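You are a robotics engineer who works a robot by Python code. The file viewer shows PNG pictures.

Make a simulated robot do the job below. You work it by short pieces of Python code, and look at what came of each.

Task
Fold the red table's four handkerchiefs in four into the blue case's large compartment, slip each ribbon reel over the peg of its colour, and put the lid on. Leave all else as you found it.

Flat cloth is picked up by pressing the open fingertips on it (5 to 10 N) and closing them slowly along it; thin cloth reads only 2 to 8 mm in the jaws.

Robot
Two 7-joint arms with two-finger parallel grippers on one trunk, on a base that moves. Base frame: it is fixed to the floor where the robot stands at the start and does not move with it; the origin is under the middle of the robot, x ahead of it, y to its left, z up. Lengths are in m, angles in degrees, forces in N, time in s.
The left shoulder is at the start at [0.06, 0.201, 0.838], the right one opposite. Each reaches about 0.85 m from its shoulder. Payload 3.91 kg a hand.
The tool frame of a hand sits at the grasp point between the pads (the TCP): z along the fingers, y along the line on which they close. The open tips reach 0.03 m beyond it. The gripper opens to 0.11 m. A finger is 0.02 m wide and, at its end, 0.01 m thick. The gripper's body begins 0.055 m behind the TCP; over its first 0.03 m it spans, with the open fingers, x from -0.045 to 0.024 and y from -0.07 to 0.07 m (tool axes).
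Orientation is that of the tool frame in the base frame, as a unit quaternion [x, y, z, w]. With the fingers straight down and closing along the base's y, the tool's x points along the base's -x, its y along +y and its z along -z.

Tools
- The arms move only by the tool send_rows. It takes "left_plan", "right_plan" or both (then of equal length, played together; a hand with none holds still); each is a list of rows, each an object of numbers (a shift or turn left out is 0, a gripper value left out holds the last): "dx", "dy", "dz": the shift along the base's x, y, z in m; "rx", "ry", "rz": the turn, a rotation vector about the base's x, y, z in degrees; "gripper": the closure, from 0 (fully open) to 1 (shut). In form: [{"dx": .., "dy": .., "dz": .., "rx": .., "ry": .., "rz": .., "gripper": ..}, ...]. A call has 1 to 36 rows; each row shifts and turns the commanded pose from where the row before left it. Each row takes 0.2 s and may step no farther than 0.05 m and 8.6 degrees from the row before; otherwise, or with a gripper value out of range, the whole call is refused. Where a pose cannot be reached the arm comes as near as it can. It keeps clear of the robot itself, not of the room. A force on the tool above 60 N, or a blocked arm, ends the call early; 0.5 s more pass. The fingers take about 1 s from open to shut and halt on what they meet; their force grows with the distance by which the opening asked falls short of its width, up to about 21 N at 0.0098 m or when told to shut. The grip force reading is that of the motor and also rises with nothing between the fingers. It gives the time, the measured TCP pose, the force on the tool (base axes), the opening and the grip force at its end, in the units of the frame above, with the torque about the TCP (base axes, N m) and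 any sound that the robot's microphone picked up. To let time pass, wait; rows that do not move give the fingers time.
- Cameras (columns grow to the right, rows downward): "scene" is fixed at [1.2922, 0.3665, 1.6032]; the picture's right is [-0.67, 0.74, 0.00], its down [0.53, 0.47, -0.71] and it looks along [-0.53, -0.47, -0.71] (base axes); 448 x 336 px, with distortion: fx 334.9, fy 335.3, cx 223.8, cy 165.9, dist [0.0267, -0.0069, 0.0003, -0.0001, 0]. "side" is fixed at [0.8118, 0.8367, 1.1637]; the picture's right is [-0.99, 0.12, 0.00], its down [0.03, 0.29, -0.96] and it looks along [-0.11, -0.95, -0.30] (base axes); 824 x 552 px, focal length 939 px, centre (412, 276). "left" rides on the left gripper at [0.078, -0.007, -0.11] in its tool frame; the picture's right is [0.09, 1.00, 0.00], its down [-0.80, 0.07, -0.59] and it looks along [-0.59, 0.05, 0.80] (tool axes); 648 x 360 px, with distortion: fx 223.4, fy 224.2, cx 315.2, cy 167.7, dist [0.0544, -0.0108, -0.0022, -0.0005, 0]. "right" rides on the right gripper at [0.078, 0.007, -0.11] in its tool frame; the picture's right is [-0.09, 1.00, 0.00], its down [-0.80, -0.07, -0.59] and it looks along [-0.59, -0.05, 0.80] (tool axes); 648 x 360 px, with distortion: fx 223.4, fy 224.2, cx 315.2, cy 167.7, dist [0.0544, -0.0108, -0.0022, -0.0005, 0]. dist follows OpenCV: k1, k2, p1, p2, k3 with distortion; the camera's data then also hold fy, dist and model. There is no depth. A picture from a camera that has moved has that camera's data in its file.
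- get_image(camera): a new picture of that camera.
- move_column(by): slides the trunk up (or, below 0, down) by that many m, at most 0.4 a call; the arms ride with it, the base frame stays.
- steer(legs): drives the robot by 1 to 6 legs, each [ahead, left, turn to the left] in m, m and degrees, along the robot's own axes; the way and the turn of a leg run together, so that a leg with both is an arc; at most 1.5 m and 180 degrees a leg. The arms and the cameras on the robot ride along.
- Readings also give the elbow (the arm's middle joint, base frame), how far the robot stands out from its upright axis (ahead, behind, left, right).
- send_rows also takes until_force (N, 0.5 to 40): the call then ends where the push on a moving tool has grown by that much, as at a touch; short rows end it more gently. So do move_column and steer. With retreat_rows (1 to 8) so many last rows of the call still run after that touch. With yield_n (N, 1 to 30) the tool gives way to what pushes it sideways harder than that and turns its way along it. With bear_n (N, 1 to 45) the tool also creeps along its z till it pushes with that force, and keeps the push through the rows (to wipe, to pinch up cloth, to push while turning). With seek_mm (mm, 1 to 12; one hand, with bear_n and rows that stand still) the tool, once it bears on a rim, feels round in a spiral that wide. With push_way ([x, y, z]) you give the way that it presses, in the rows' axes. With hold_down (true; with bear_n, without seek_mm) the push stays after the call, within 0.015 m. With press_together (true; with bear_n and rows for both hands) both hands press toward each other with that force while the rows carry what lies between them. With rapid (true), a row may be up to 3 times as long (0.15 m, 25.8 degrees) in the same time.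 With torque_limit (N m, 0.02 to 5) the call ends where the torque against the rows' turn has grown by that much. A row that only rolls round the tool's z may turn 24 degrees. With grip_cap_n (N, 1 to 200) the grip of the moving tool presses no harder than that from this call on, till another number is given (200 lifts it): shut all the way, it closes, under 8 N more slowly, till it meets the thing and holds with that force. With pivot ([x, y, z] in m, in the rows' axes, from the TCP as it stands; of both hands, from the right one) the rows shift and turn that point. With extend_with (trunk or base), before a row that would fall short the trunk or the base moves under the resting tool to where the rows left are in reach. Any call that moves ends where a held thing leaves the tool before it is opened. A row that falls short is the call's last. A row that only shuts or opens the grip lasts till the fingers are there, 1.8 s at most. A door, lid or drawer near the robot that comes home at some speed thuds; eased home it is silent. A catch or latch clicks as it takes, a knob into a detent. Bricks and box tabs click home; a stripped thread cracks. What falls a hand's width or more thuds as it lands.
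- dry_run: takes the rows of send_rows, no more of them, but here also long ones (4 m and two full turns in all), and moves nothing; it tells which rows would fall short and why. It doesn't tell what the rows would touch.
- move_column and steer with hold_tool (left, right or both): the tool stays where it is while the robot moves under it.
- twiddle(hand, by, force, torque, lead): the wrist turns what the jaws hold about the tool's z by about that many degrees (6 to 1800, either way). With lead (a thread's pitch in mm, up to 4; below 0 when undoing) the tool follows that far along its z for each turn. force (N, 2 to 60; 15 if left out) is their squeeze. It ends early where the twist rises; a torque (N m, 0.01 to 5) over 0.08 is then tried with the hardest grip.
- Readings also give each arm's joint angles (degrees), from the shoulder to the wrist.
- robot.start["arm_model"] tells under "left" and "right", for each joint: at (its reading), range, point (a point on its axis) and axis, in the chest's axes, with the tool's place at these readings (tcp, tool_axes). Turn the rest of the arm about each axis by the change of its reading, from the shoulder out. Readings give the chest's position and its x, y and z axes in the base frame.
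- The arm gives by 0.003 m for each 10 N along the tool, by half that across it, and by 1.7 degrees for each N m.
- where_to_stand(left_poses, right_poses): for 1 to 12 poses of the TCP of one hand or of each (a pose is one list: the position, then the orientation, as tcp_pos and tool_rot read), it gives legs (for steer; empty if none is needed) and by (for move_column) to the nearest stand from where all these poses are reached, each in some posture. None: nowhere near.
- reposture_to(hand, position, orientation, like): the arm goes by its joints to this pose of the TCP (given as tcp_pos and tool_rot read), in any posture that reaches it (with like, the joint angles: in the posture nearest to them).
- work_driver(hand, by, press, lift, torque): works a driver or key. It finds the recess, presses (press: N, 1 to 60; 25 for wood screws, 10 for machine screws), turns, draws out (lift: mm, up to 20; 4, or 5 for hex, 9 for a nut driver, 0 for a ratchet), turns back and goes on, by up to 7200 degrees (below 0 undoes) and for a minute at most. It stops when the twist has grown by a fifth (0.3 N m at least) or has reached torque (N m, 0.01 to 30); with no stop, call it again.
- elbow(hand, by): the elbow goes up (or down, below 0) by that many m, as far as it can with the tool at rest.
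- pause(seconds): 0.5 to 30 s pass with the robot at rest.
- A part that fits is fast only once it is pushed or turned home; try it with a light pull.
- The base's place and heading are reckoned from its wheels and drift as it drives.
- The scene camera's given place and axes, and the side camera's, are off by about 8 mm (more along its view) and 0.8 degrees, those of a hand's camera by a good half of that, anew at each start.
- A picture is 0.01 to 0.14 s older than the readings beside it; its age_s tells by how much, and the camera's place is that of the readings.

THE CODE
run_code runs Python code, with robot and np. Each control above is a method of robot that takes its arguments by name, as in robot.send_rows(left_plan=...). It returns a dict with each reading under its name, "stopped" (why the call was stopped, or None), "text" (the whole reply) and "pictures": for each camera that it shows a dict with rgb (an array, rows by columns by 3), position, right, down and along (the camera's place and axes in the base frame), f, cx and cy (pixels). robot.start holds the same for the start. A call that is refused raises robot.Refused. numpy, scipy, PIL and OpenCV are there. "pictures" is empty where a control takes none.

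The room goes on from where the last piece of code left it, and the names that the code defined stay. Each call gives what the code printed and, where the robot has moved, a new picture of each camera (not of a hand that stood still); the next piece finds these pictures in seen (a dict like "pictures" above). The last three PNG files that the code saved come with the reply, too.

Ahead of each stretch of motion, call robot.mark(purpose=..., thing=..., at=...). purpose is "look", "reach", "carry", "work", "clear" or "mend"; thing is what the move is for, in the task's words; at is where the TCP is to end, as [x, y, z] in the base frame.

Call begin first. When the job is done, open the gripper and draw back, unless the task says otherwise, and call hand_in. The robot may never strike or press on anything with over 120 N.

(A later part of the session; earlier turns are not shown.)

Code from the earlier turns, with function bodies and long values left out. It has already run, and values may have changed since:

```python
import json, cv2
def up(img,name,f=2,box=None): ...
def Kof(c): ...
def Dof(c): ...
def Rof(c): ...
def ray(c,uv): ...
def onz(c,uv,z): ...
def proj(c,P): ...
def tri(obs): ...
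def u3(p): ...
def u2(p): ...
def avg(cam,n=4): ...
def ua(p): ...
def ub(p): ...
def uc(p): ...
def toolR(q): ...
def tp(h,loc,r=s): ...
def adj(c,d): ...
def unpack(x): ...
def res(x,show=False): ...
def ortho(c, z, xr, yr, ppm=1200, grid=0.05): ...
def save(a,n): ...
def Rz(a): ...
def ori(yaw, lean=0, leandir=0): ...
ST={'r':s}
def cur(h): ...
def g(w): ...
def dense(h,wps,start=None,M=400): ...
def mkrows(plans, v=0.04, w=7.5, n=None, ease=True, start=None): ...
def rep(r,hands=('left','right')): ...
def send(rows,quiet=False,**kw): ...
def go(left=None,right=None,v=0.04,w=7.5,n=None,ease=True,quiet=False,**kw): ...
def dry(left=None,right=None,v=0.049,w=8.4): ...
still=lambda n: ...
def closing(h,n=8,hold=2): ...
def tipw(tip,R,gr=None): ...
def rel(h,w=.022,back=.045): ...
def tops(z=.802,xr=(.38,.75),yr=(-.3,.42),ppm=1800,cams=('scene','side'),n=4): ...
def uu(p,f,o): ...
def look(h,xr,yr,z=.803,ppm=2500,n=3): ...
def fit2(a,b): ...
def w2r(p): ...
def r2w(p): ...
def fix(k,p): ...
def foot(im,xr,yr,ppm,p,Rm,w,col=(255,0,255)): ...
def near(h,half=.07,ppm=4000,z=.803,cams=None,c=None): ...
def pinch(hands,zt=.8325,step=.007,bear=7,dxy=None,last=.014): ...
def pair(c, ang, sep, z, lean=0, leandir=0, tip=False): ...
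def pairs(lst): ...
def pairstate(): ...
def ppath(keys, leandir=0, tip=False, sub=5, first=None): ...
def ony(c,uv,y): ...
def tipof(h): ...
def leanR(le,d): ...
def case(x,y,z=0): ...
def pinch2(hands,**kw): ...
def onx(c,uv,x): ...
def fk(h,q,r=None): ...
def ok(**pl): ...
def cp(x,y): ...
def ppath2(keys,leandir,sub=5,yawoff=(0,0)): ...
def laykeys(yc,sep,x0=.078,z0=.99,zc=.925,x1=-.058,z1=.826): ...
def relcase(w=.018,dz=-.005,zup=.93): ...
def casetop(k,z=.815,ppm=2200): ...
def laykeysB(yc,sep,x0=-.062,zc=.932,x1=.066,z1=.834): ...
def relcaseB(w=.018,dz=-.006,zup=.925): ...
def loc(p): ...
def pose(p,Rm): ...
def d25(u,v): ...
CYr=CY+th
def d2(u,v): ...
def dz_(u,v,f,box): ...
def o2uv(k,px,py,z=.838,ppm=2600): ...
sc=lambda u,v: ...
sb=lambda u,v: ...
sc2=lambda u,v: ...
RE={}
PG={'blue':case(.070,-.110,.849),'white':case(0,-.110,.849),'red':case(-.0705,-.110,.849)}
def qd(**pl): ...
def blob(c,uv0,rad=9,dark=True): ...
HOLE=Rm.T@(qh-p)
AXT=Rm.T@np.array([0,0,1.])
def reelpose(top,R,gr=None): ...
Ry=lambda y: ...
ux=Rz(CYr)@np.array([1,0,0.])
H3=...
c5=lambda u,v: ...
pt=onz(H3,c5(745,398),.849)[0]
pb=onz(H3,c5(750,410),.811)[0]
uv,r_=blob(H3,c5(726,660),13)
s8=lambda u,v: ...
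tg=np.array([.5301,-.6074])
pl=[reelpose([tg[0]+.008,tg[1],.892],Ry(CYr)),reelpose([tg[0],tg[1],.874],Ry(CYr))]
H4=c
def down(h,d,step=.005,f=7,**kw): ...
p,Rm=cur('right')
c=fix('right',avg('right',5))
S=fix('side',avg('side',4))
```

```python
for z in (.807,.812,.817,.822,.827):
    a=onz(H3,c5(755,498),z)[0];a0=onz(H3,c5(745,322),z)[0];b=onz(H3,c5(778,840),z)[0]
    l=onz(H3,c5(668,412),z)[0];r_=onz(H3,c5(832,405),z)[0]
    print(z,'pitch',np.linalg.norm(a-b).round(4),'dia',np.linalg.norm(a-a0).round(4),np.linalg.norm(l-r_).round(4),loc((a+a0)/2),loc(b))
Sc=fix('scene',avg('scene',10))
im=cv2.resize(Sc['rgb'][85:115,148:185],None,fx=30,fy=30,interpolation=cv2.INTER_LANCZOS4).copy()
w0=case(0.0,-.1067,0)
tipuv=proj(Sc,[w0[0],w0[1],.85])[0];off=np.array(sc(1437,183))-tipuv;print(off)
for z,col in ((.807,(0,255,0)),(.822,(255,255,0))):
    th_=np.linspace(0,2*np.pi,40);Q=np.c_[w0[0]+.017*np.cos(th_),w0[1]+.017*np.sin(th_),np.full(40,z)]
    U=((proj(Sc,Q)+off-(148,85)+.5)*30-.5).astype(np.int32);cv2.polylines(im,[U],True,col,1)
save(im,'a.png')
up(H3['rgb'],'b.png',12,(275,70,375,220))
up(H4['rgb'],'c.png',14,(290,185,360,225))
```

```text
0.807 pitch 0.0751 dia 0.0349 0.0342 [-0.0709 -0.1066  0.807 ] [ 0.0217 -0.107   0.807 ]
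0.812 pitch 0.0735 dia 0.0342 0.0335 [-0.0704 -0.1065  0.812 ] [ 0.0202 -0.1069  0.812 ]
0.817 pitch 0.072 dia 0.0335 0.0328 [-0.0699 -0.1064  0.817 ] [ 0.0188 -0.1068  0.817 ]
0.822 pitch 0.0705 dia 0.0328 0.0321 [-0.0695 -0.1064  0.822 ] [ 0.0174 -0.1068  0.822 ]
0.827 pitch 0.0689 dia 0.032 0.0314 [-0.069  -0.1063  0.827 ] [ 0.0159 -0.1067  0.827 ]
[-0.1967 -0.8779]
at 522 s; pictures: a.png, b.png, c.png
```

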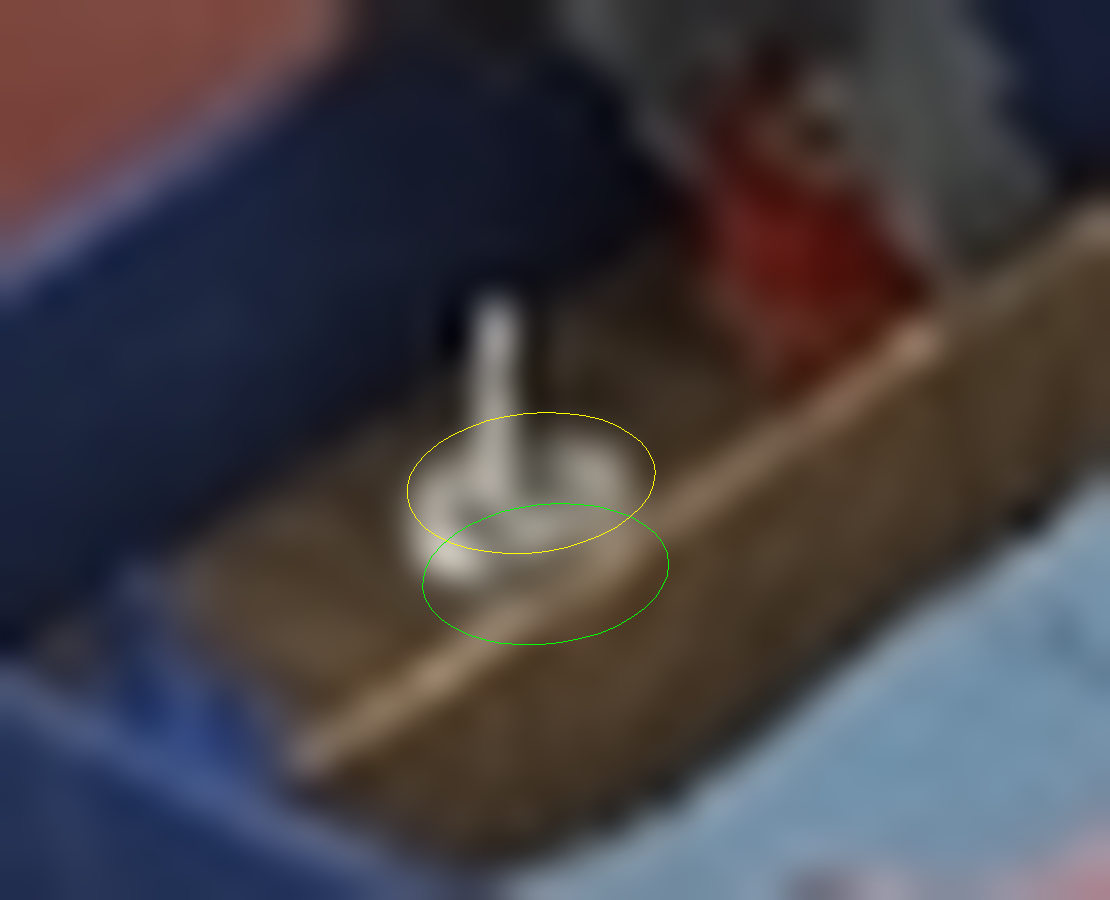

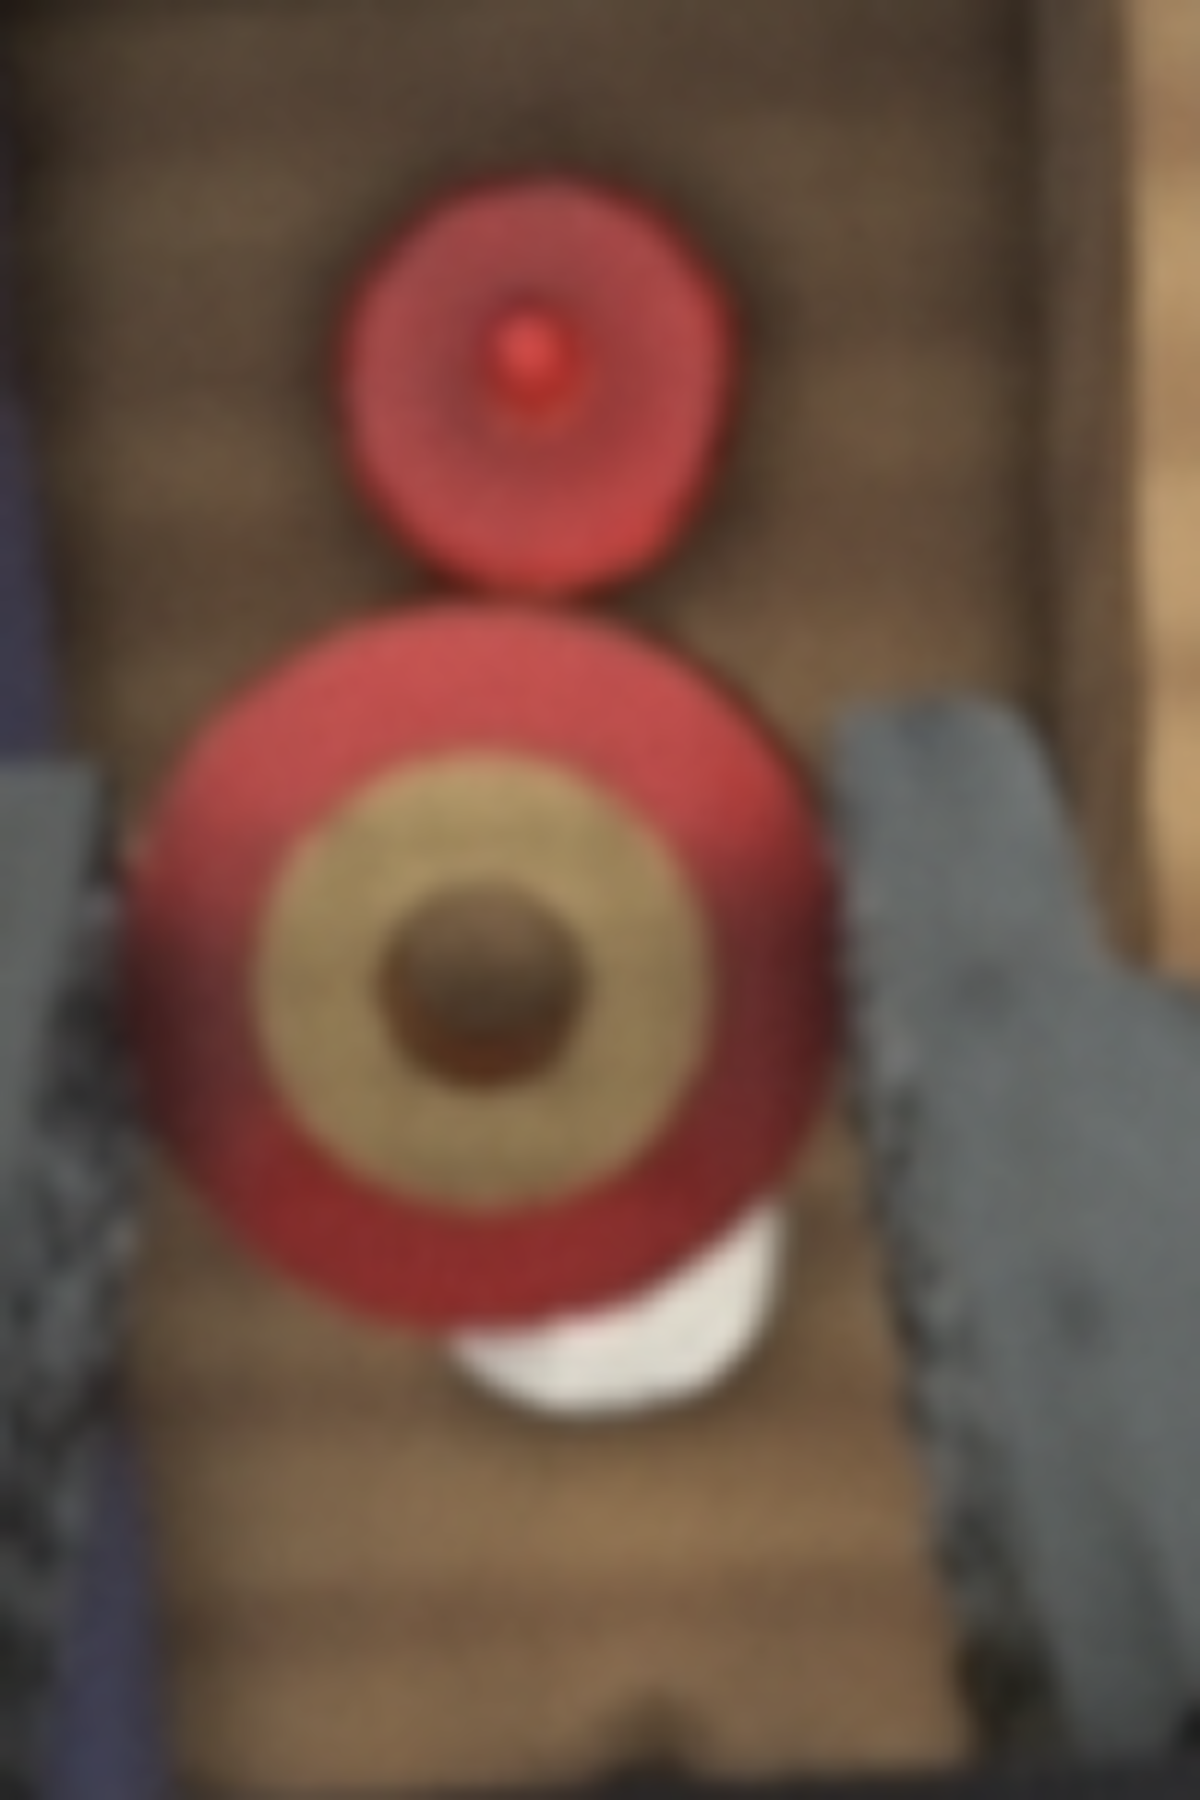

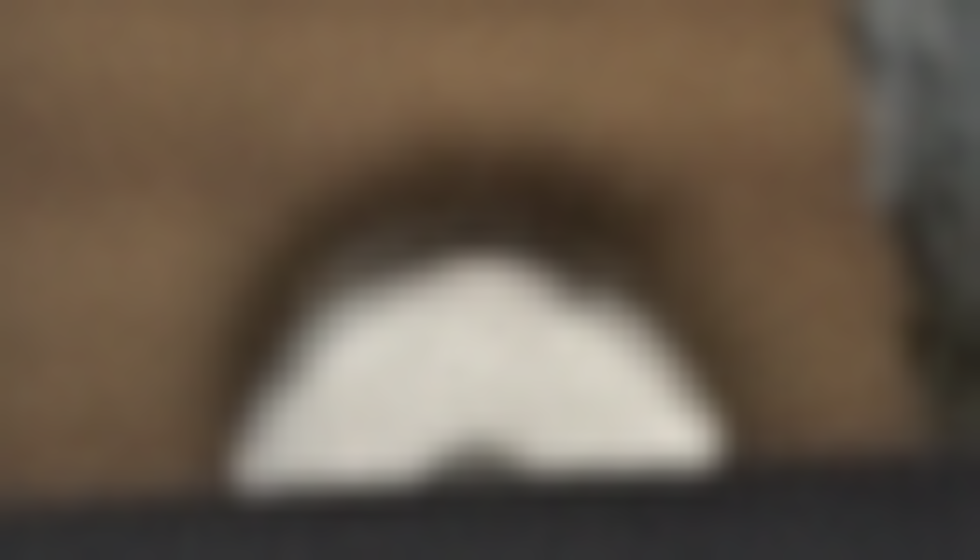

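```python
p,Rm=cur('right');TCPRED=p.copy();print(loc(p),loc(p+Rm@HOLE))
t0=tipof('right')
Rv=ori(CYr);w=RE['white']+np.array([.002,.002,0])
pl=[tipw(t0+np.array([.004,0,.02]),Ry(CYr),g(.046)),tipw(t0+np.array([.025,.002,.058]),ori(CYr,21,CYr),g(.05)),tipw([.70,-.625,.915],ori(CYr,11,CYr),g(.06)),tipw([.85,-.662,.895],ori(CYr,2,CYr),g(.066)),tipw([w[0],w[1],.855],Rv,g(.066))]
if ok(right=pl+[tipw([w[0]+.006,w[1],.808],Rv)]):
    robot.mark(purpose='clear',thing='red ribbon reel',at=list(map(float,pl[1][0])))
    r=send({'right':[dict(gripper=g(.046))]})
    c=fix('right',avg('right',4));H6=c
    up(c['rgb'],'a.png',6,(215,70,415,220))
    robot.mark(purpose='reach',thing='white ribbon reel',at=[float(w[0]),float(w[1]),.838])
    r=go(right=pl,v=.04)
    c=fix('right',avg('right',5));H7=c
    up(c['rgb'],'b.png',5,(170,20,470,230))
    S=fix('side',avg('side',4));up(S['rgb'],'c.png',8,(355,140,545,240))
```

```text
[-0.0603 -0.109   0.8583] [-0.0698 -0.1071  0.8423]
every row is in reach
t 522.2 stopped: None
  right [ 0.5391 -0.6084  0.8578] z-axis [-0.426 -0.041 -0.904] x-axis [-0.9   -0.081  0.428] F [-0.6, -0.1, -0.5] w 0.0462 gf 0.1 q [-20.7, 49.6, -31.0, 119.9, 0.2, 39.7, -6.9]
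   ["right joints allow a turn about the tool's z of: [240.0, -220.0]"]
t 525.4 stopped: None
  right [ 0.9148 -0.6754  0.8845] z-axis [ 0.004  0.002 -1.   ] x-axis [-0.996 -0.09  -0.004] F [-0.4, 0.3, -0.1] w 0.0651 gf 0.1 q [-0.4, 72.1, -25.7, 38.9, 5.0, 67.8, -14.7]
   ["right joints allow a turn about the tool's z of: [200.0, -170.0]"]
at 525 s; pictures: scene, right, side, a.png, b.png, c.png
```

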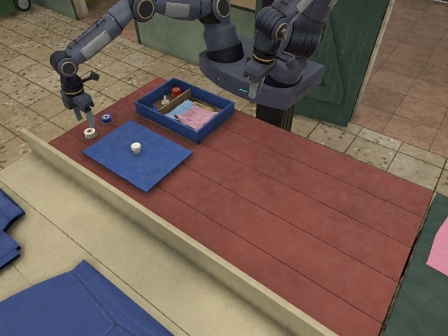

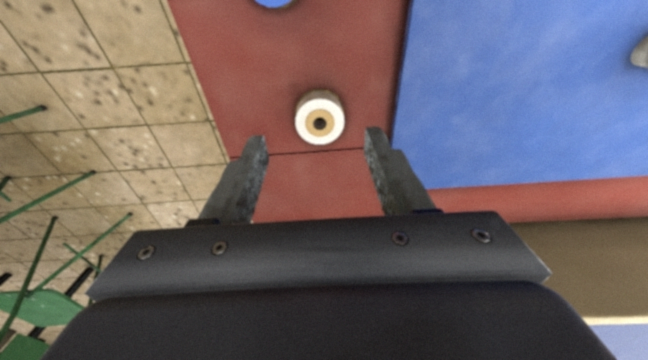

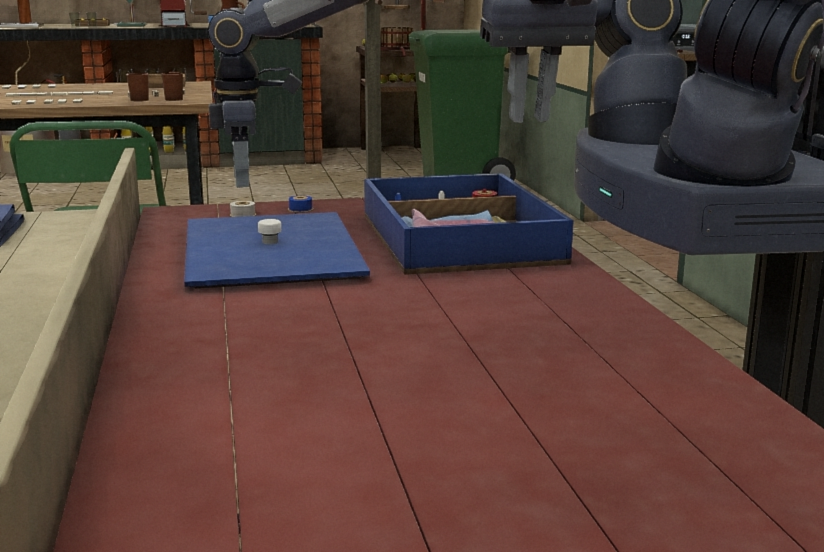

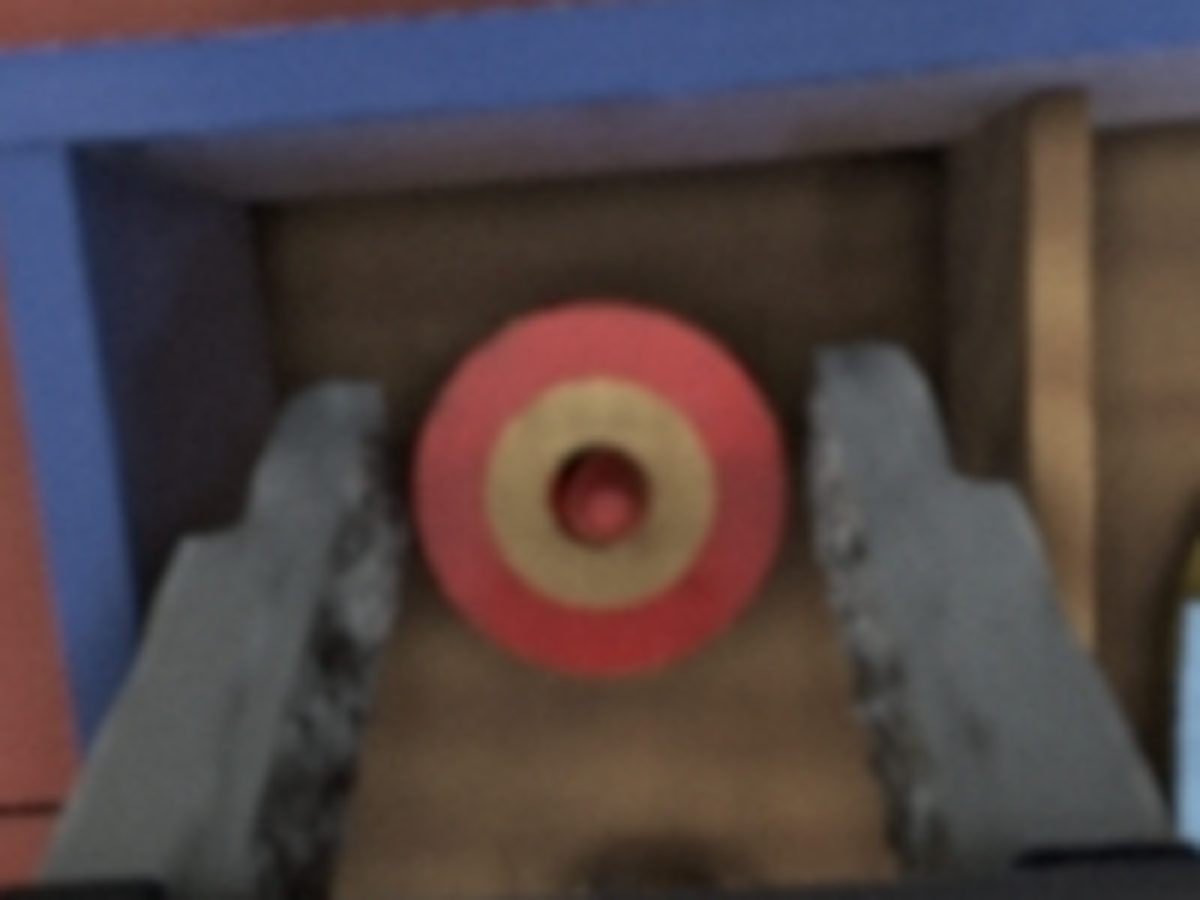

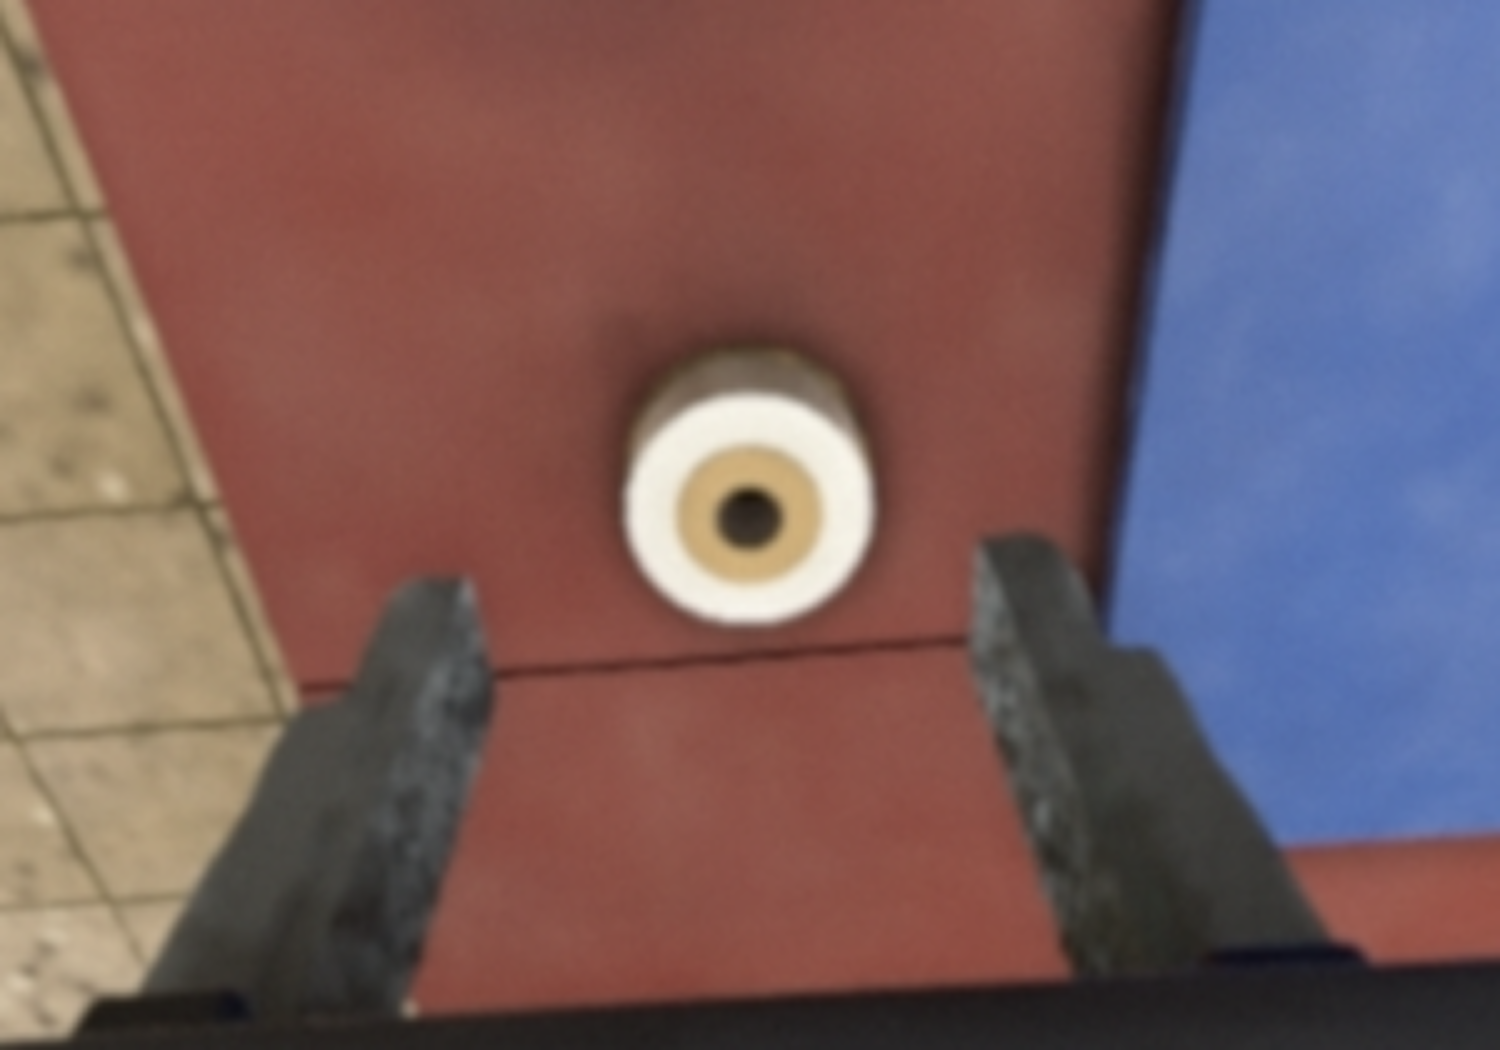

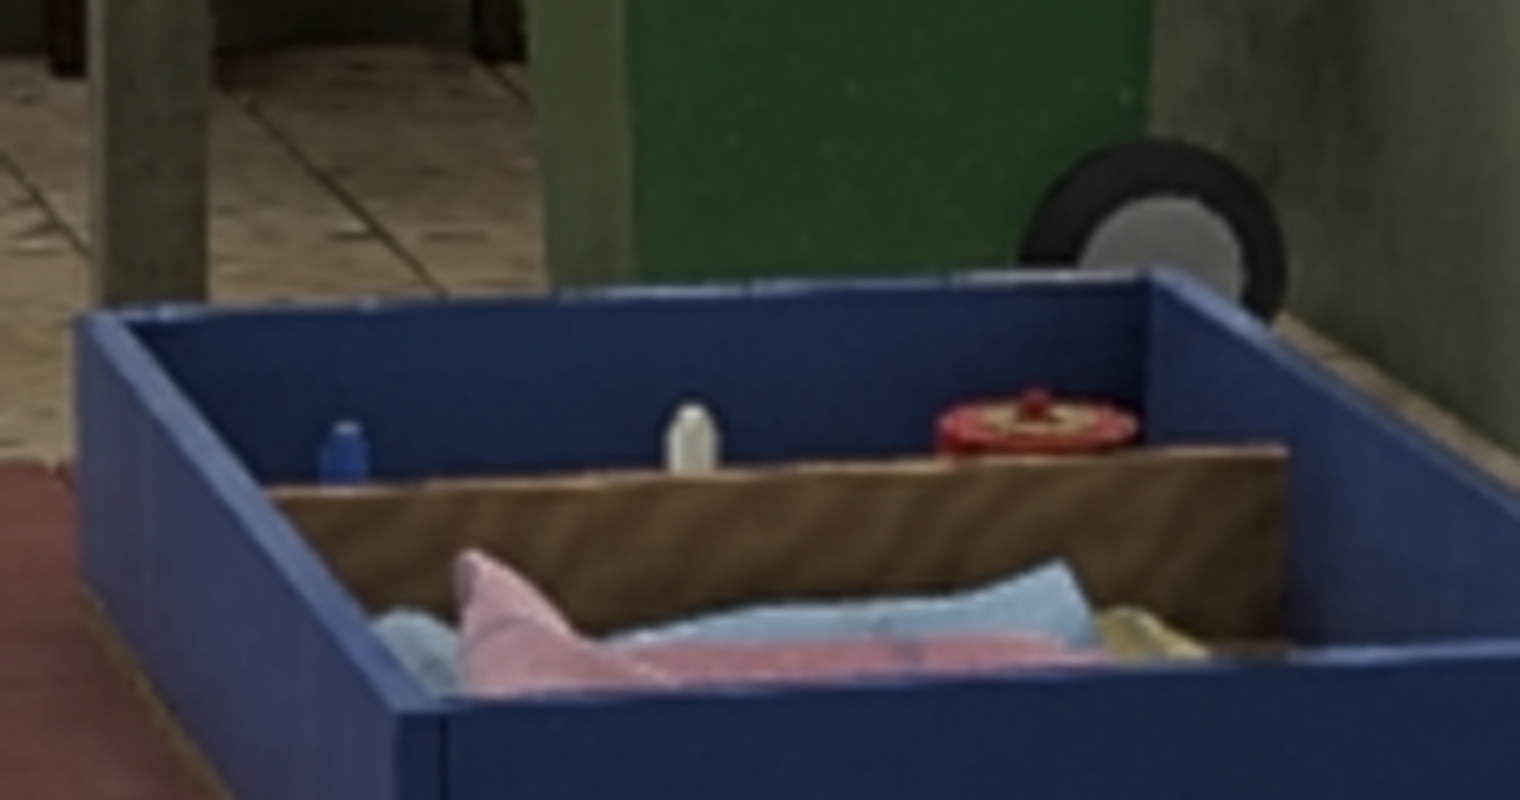

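```python
def pick(H,uv0,name):
    global HOLE,AXT
    uv,r_=blob(H,uv0,11);q=onz(H,uv,.821)[0];print(name,q.round(4),r_)
    ax=q-.002*Rv[:,1]
    pl=[tipw([ax[0],ax[1],.828],Rv,g(.06)),tipw([ax[0],ax[1],.807],Rv,g(.054))]
    if not ok(right=pl): return None
    robot.mark(purpose='reach',thing=name+' ribbon reel',at=list(map(float,pl[-1][0])))
    r=go(right=pl,v=.02)
    if r['stopped']: return None
    r=send({'right':[dict(gripper=1.0)]},grip_cap_n=14)
    c=fix('right',avg('right',5));p,Rm=cur('right')
    uv,r_=blob(c,proj(c,q)[0],13);qh=onz(c,uv,.821)[0]
    HOLE=Rm.T@(qh-p);AXT=Rm.T@np.array([0,0,1.]);print('hole',uv,r_,qh.round(4),HOLE.round(4),AXT.round(3))
    return c,qh
H8,qh=pick(H7,c5(749,518),'white')
up(H8['rgb'],'a.png',6,(215,70,415,220))
pg=case(.0007,-.1069,.849)
w=ST['r']['right_gripper_width']
if .035<w<.042:
    end=np.r_[(pg+.045*ux)[:2],.915]
    pl=[reelpose([qh[0]-.004,qh[1]+.001,.855],Rv),reelpose([.86,-.66,.905],Rv),reelpose([.74,-.618,.925],Rv),reelpose(end,Rv)]
    fin=[reelpose([pg[0],pg[1],.875],Rv),reelpose([pg[0],pg[1],.835],Rv)]
    if ok(right=pl+fin):
        robot.mark(purpose='carry',thing='white ribbon reel',at=list(map(float,fin[-1][0])))
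        r=go(right=pl,v=.04)
        H9=fix('right',avg('right',5));up(H9['rgb'],'b.png',5,(170,0,470,210))
        S=fix('side',avg('side',4));up(S['rgb'],'c.png',8,(355,110,545,240))
```

```text
white [ 0.9141 -0.6708  0.821 ] 6.244915889622727
every row is in reach
t 526.7 stopped: None
  right [ 0.9148 -0.6721  0.8367] z-axis [ 0.  0. -1.] x-axis [-0.996 -0.088 -0.   ] F [-0.3, 0.0, 0.0] w 0.0543 gf 0.0 q [1.3, 77.1, -25.1, 37.1, 5.1, 64.5, -14.3]
   ["right joints allow a turn about the tool's z of: [200.0, -170.0]"]
t 528.1 stopped: None
  right [ 0.915  -0.6723  0.8376] z-axis [-0.     0.002 -1.   ] x-axis [-0.996 -0.088 -0.   ] F [-0.6, 0.0, 0.9] w 0.0393 gf 12.3 q [1.4, 77.1, -25.1, 36.9, 5.1, 64.8, -14.4]
   ["right joints allow a turn about the tool's z of: [200.0, -170.0]"]
hole (np.float64(314.9679305272768), np.float64(155.31815569240243)) 7.706876486477121 [ 0.9145 -0.6711  0.821 ] [0.0004 0.0012 0.0166] [-0.     0.002 -1.   ]
every row is in reach
t 530.5 stopped: None
  right [ 0.6457 -0.5986  0.9313] z-axis [ 0.002  0.004 -1.   ] x-axis [-0.996 -0.09  -0.002] F [0.0, -0.2, -0.7] w 0.0393 gf 12.4 q [-28.3, 35.1, -34.2, 117.0, -1.8, 32.4, -4.8]
   ["right joints allow a turn about the tool's z of: [230.0, -210.0]"]
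at 531 s; pictures: scene, right, side, a.png, b.png, c.png
```

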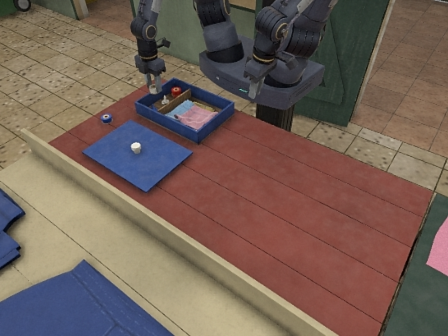

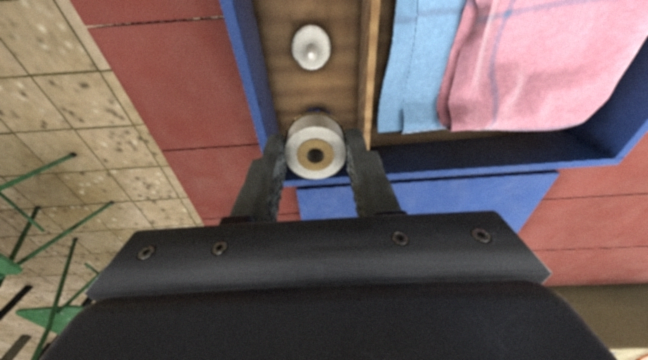

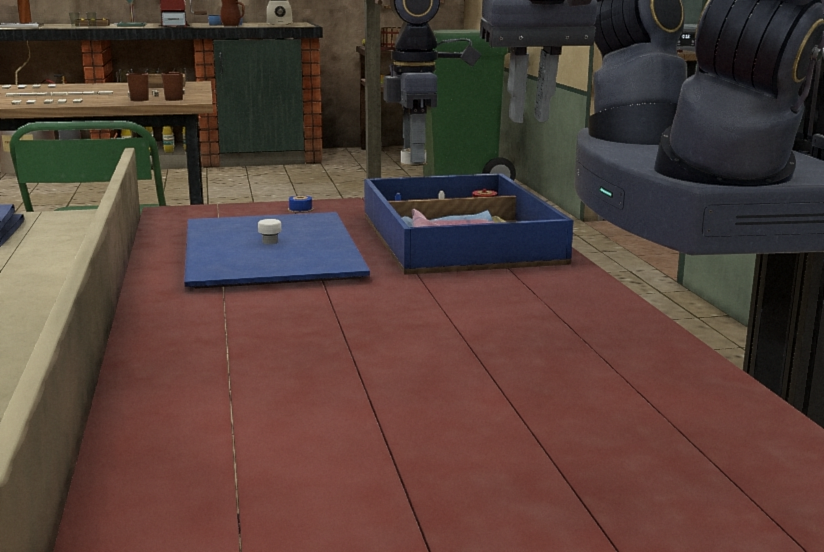

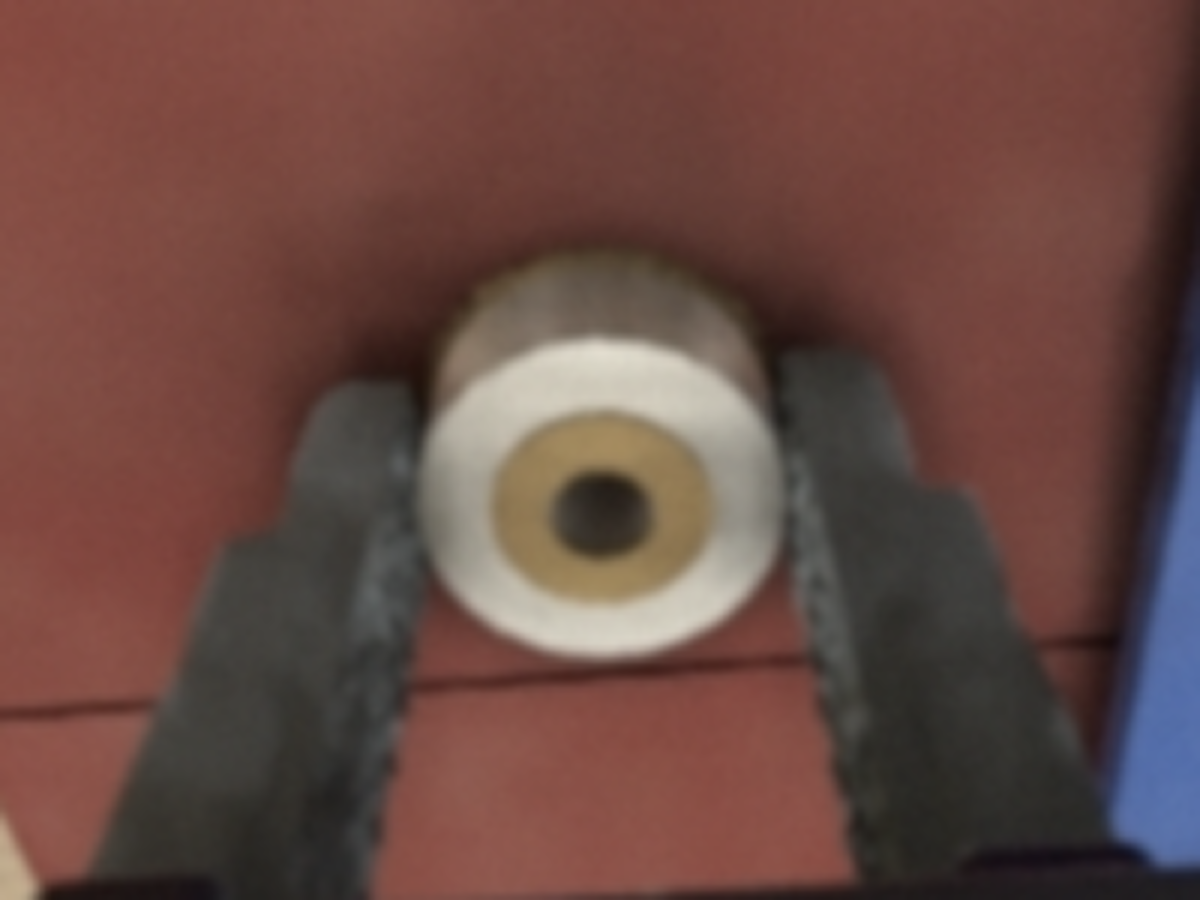

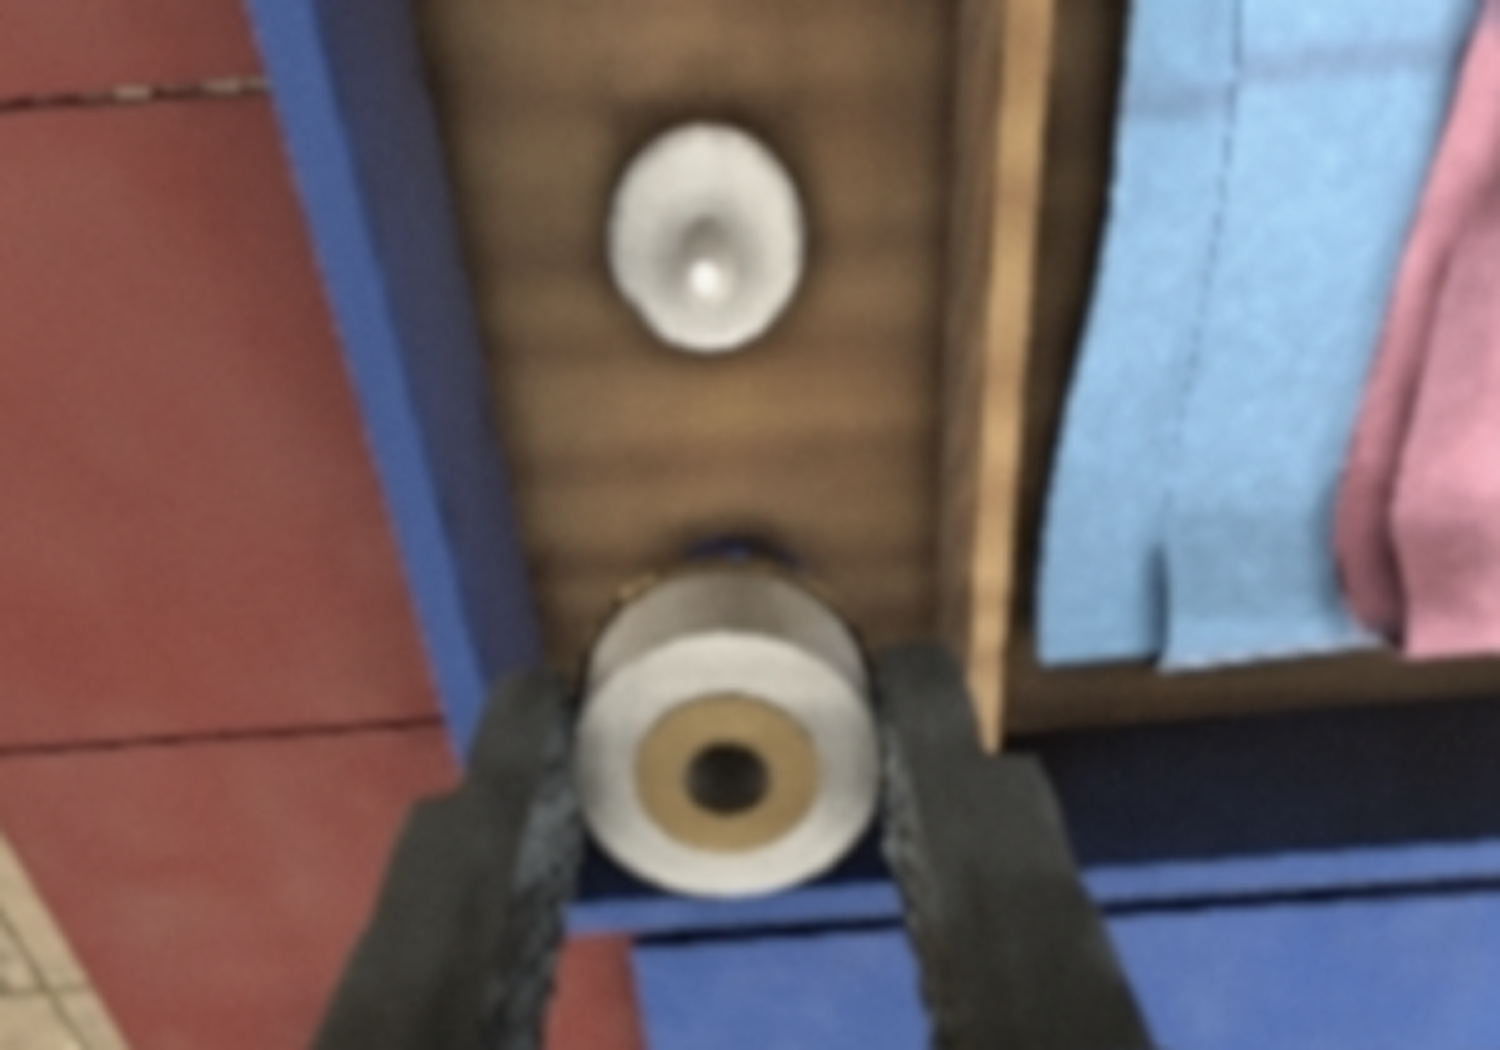

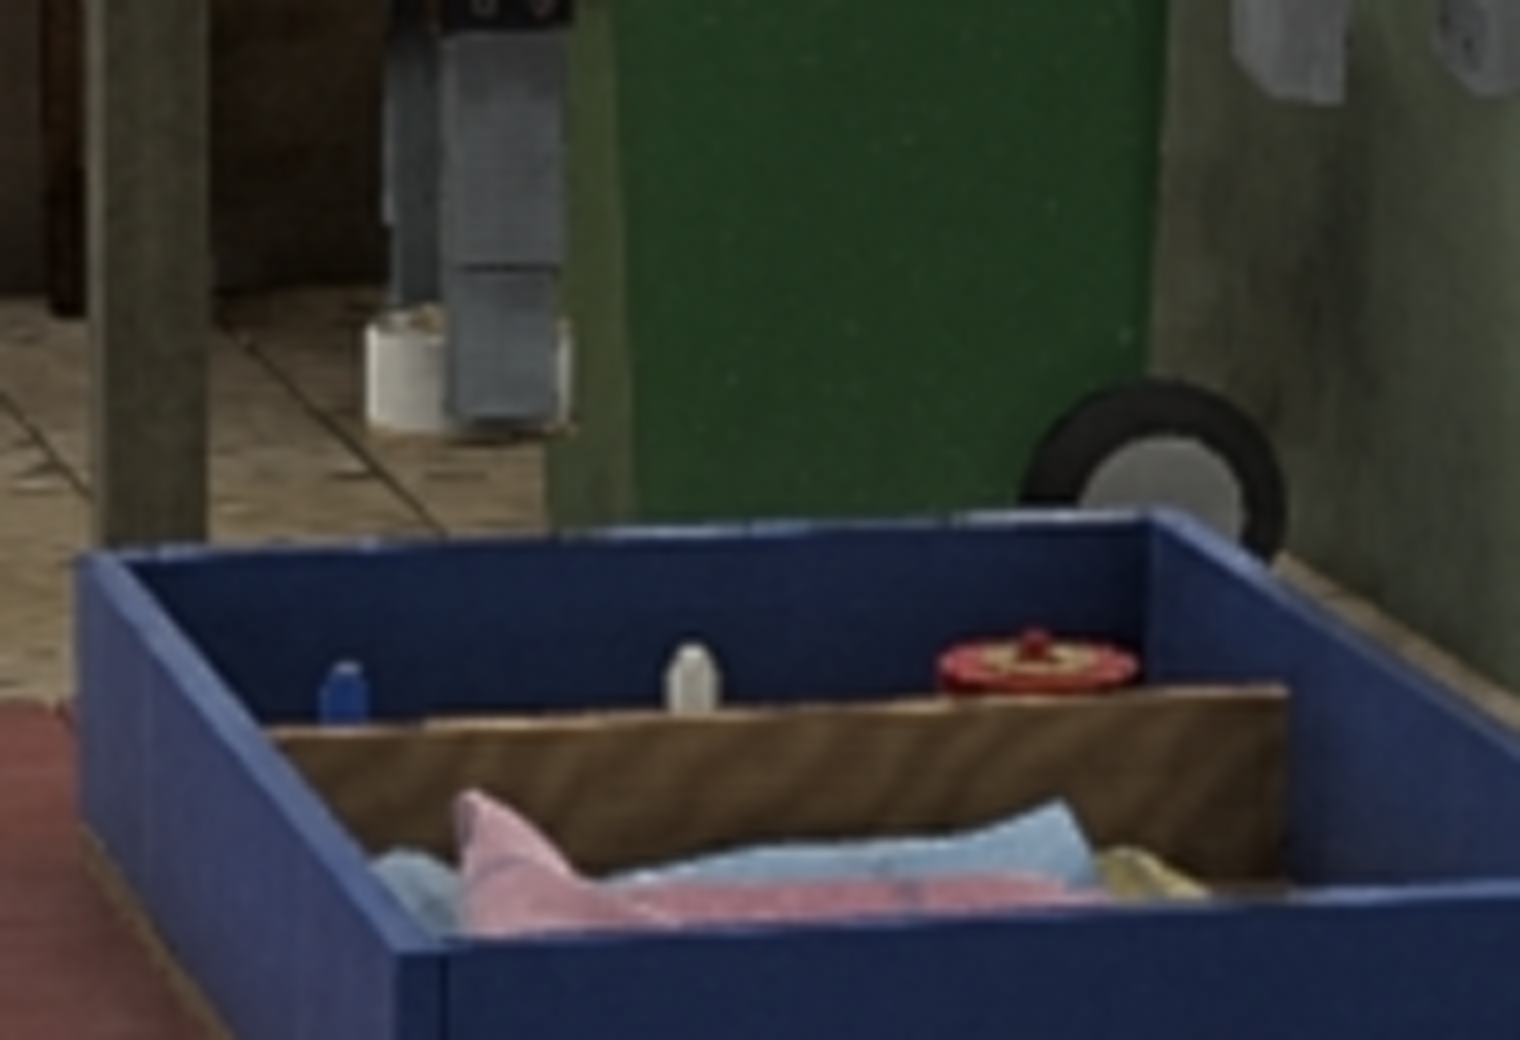

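```python
c50=lambda u,v: dz_(u,v,5,(170,0))
pt=onz(H9,c50(705,280),.8495)[0];print('tip',pt.round(4),loc(pt))
for z in (.812,.817,.822):
    a=onz(H9,c50(707,122),z)[0];b=onz(H9,c50(709,353),z)[0];l=onz(H9,c50(610,240),z)[0];r_=onz(H9,c50(805,235),z)[0]
    print(z,loc(a),loc(b),loc((a+b)/2),np.linalg.norm(a-b).round(4),np.linalg.norm(l-r_).round(4))
print('far edge tri',tri([(H9,c50(709,353)),(H3,c5(778,840))]))
print('near edge tri',tri([(H9,c50(707,122)),(H4,dz_(485,255,14,(290,185)))]))
p,Rm=cur('right');h=p+Rm@HOLE;print(h)
print('side: reel',ony(S,s8(468,420),h[1]),'peg',ony(S,s8(691,642),pt[1]),'blue',ony(S,s8(347,662),case(.07,-.107)[1]))
print(blob(H9,c50(727,777),13))
for n,a,z in (('c4',(487,935),.862),('wall',(262,50),.862),('wall',(455,755),.862)): print(n,loc(onz(H9,c50(*a),z)[0]))
```

```text
tip [ 0.5992 -0.6009  0.8495] [-0.0003 -0.1064  0.8495]
0.812 [-0.0168 -0.105   0.812 ] [ 0.0184 -0.108   0.812 ] [ 0.0008 -0.1065  0.812 ] 0.0353 0.0344
0.817 [-0.0172 -0.1049  0.817 ] [ 0.0172 -0.1078  0.817 ] [ 0.     -0.1063  0.817 ] 0.0345 0.0336
0.822 [-0.0175 -0.1048  0.822 ] [ 0.0161 -0.1076  0.822 ] [-0.0007 -0.1062  0.822 ] 0.0337 0.0329
far edge tri (array([ 0.6099, -0.6002,  0.8463]), [0.3, 0.2])
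near edge tri (array([ 0.5816, -0.6009,  0.8272]), [0.1, 0.1])
[ 0.6452 -0.5974  0.9147]
side: reel [[ 0.645  -0.5974  0.8963]] peg [[ 0.6003 -0.6009  0.8509]] blue [[ 0.6687 -0.5953  0.8497]]
((np.float64(315.019131203048), np.float64(155.26519749692736)), np.float64(7.697878350018638))
c4 [ 0.114  -0.1622  0.862 ]
wall [-0.0318 -0.1586  0.862 ]
wall [ 0.0709 -0.1588  0.862 ]
at 531 s; pictures: none, as the robot has not moved
```

```python
tg=np.array([.5998,-.6010])
pl=[reelpose([tg[0]+.009,tg[1],.896],Rv),reelpose([tg[0],tg[1],.874],Rv)]
r=go(right=pl,v=.02)
r=down('right',.042,f=10)
p,Rm=cur('right');print(p+Rm@HOLE)
c=fix('right',avg('right',5));H10=c
up(c['rgb'],'a.png',5,(170,0,470,210))
S=fix('side',avg('side',4));up(S['rgb'],'b.png',8,(355,110,545,240))
```

```text
t 531.9 stopped: None
  right [ 0.6001 -0.6019  0.8908] z-axis [ 0.002 -0.006 -1.   ] x-axis [-0.996 -0.086 -0.002] F [-0.1, -0.2, -0.3] w 0.0393 gf 12.6 q [-25.9, 38.0, -33.3, 126.5, -1.9, 19.7, -4.8]
   ["right joints allow a turn about the tool's z of: [240.0, -220.0]"]
t 534.1 stopped: stopped in row 9 (right hand): the force on the tool changed by as much as was asked; the commanded pose now lies on the row's line, as far along as the tool got
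  right [ 0.6    -0.6029  0.8591] z-axis [ 0.002 -0.006 -1.   ] x-axis [-0.996 -0.086 -0.002] F [-0.2, 0.0, 0.0] w 0.0393 gf 12.4 q [-21.1, 43.5, -30.0, 125.9, -1.0, 13.9, -5.8]
   ["right joints allow a turn about the tool's z of: [240.0, -230.0]", "stopped in row 9 (right hand): the force on the tool changed by as much as was asked; the commanded pose now lies on the row's line, as far along as the tool got"]
[ 0.5995 -0.6018  0.8425]
at 534 s; pictures: scene, right, side, a.png, b.png
```

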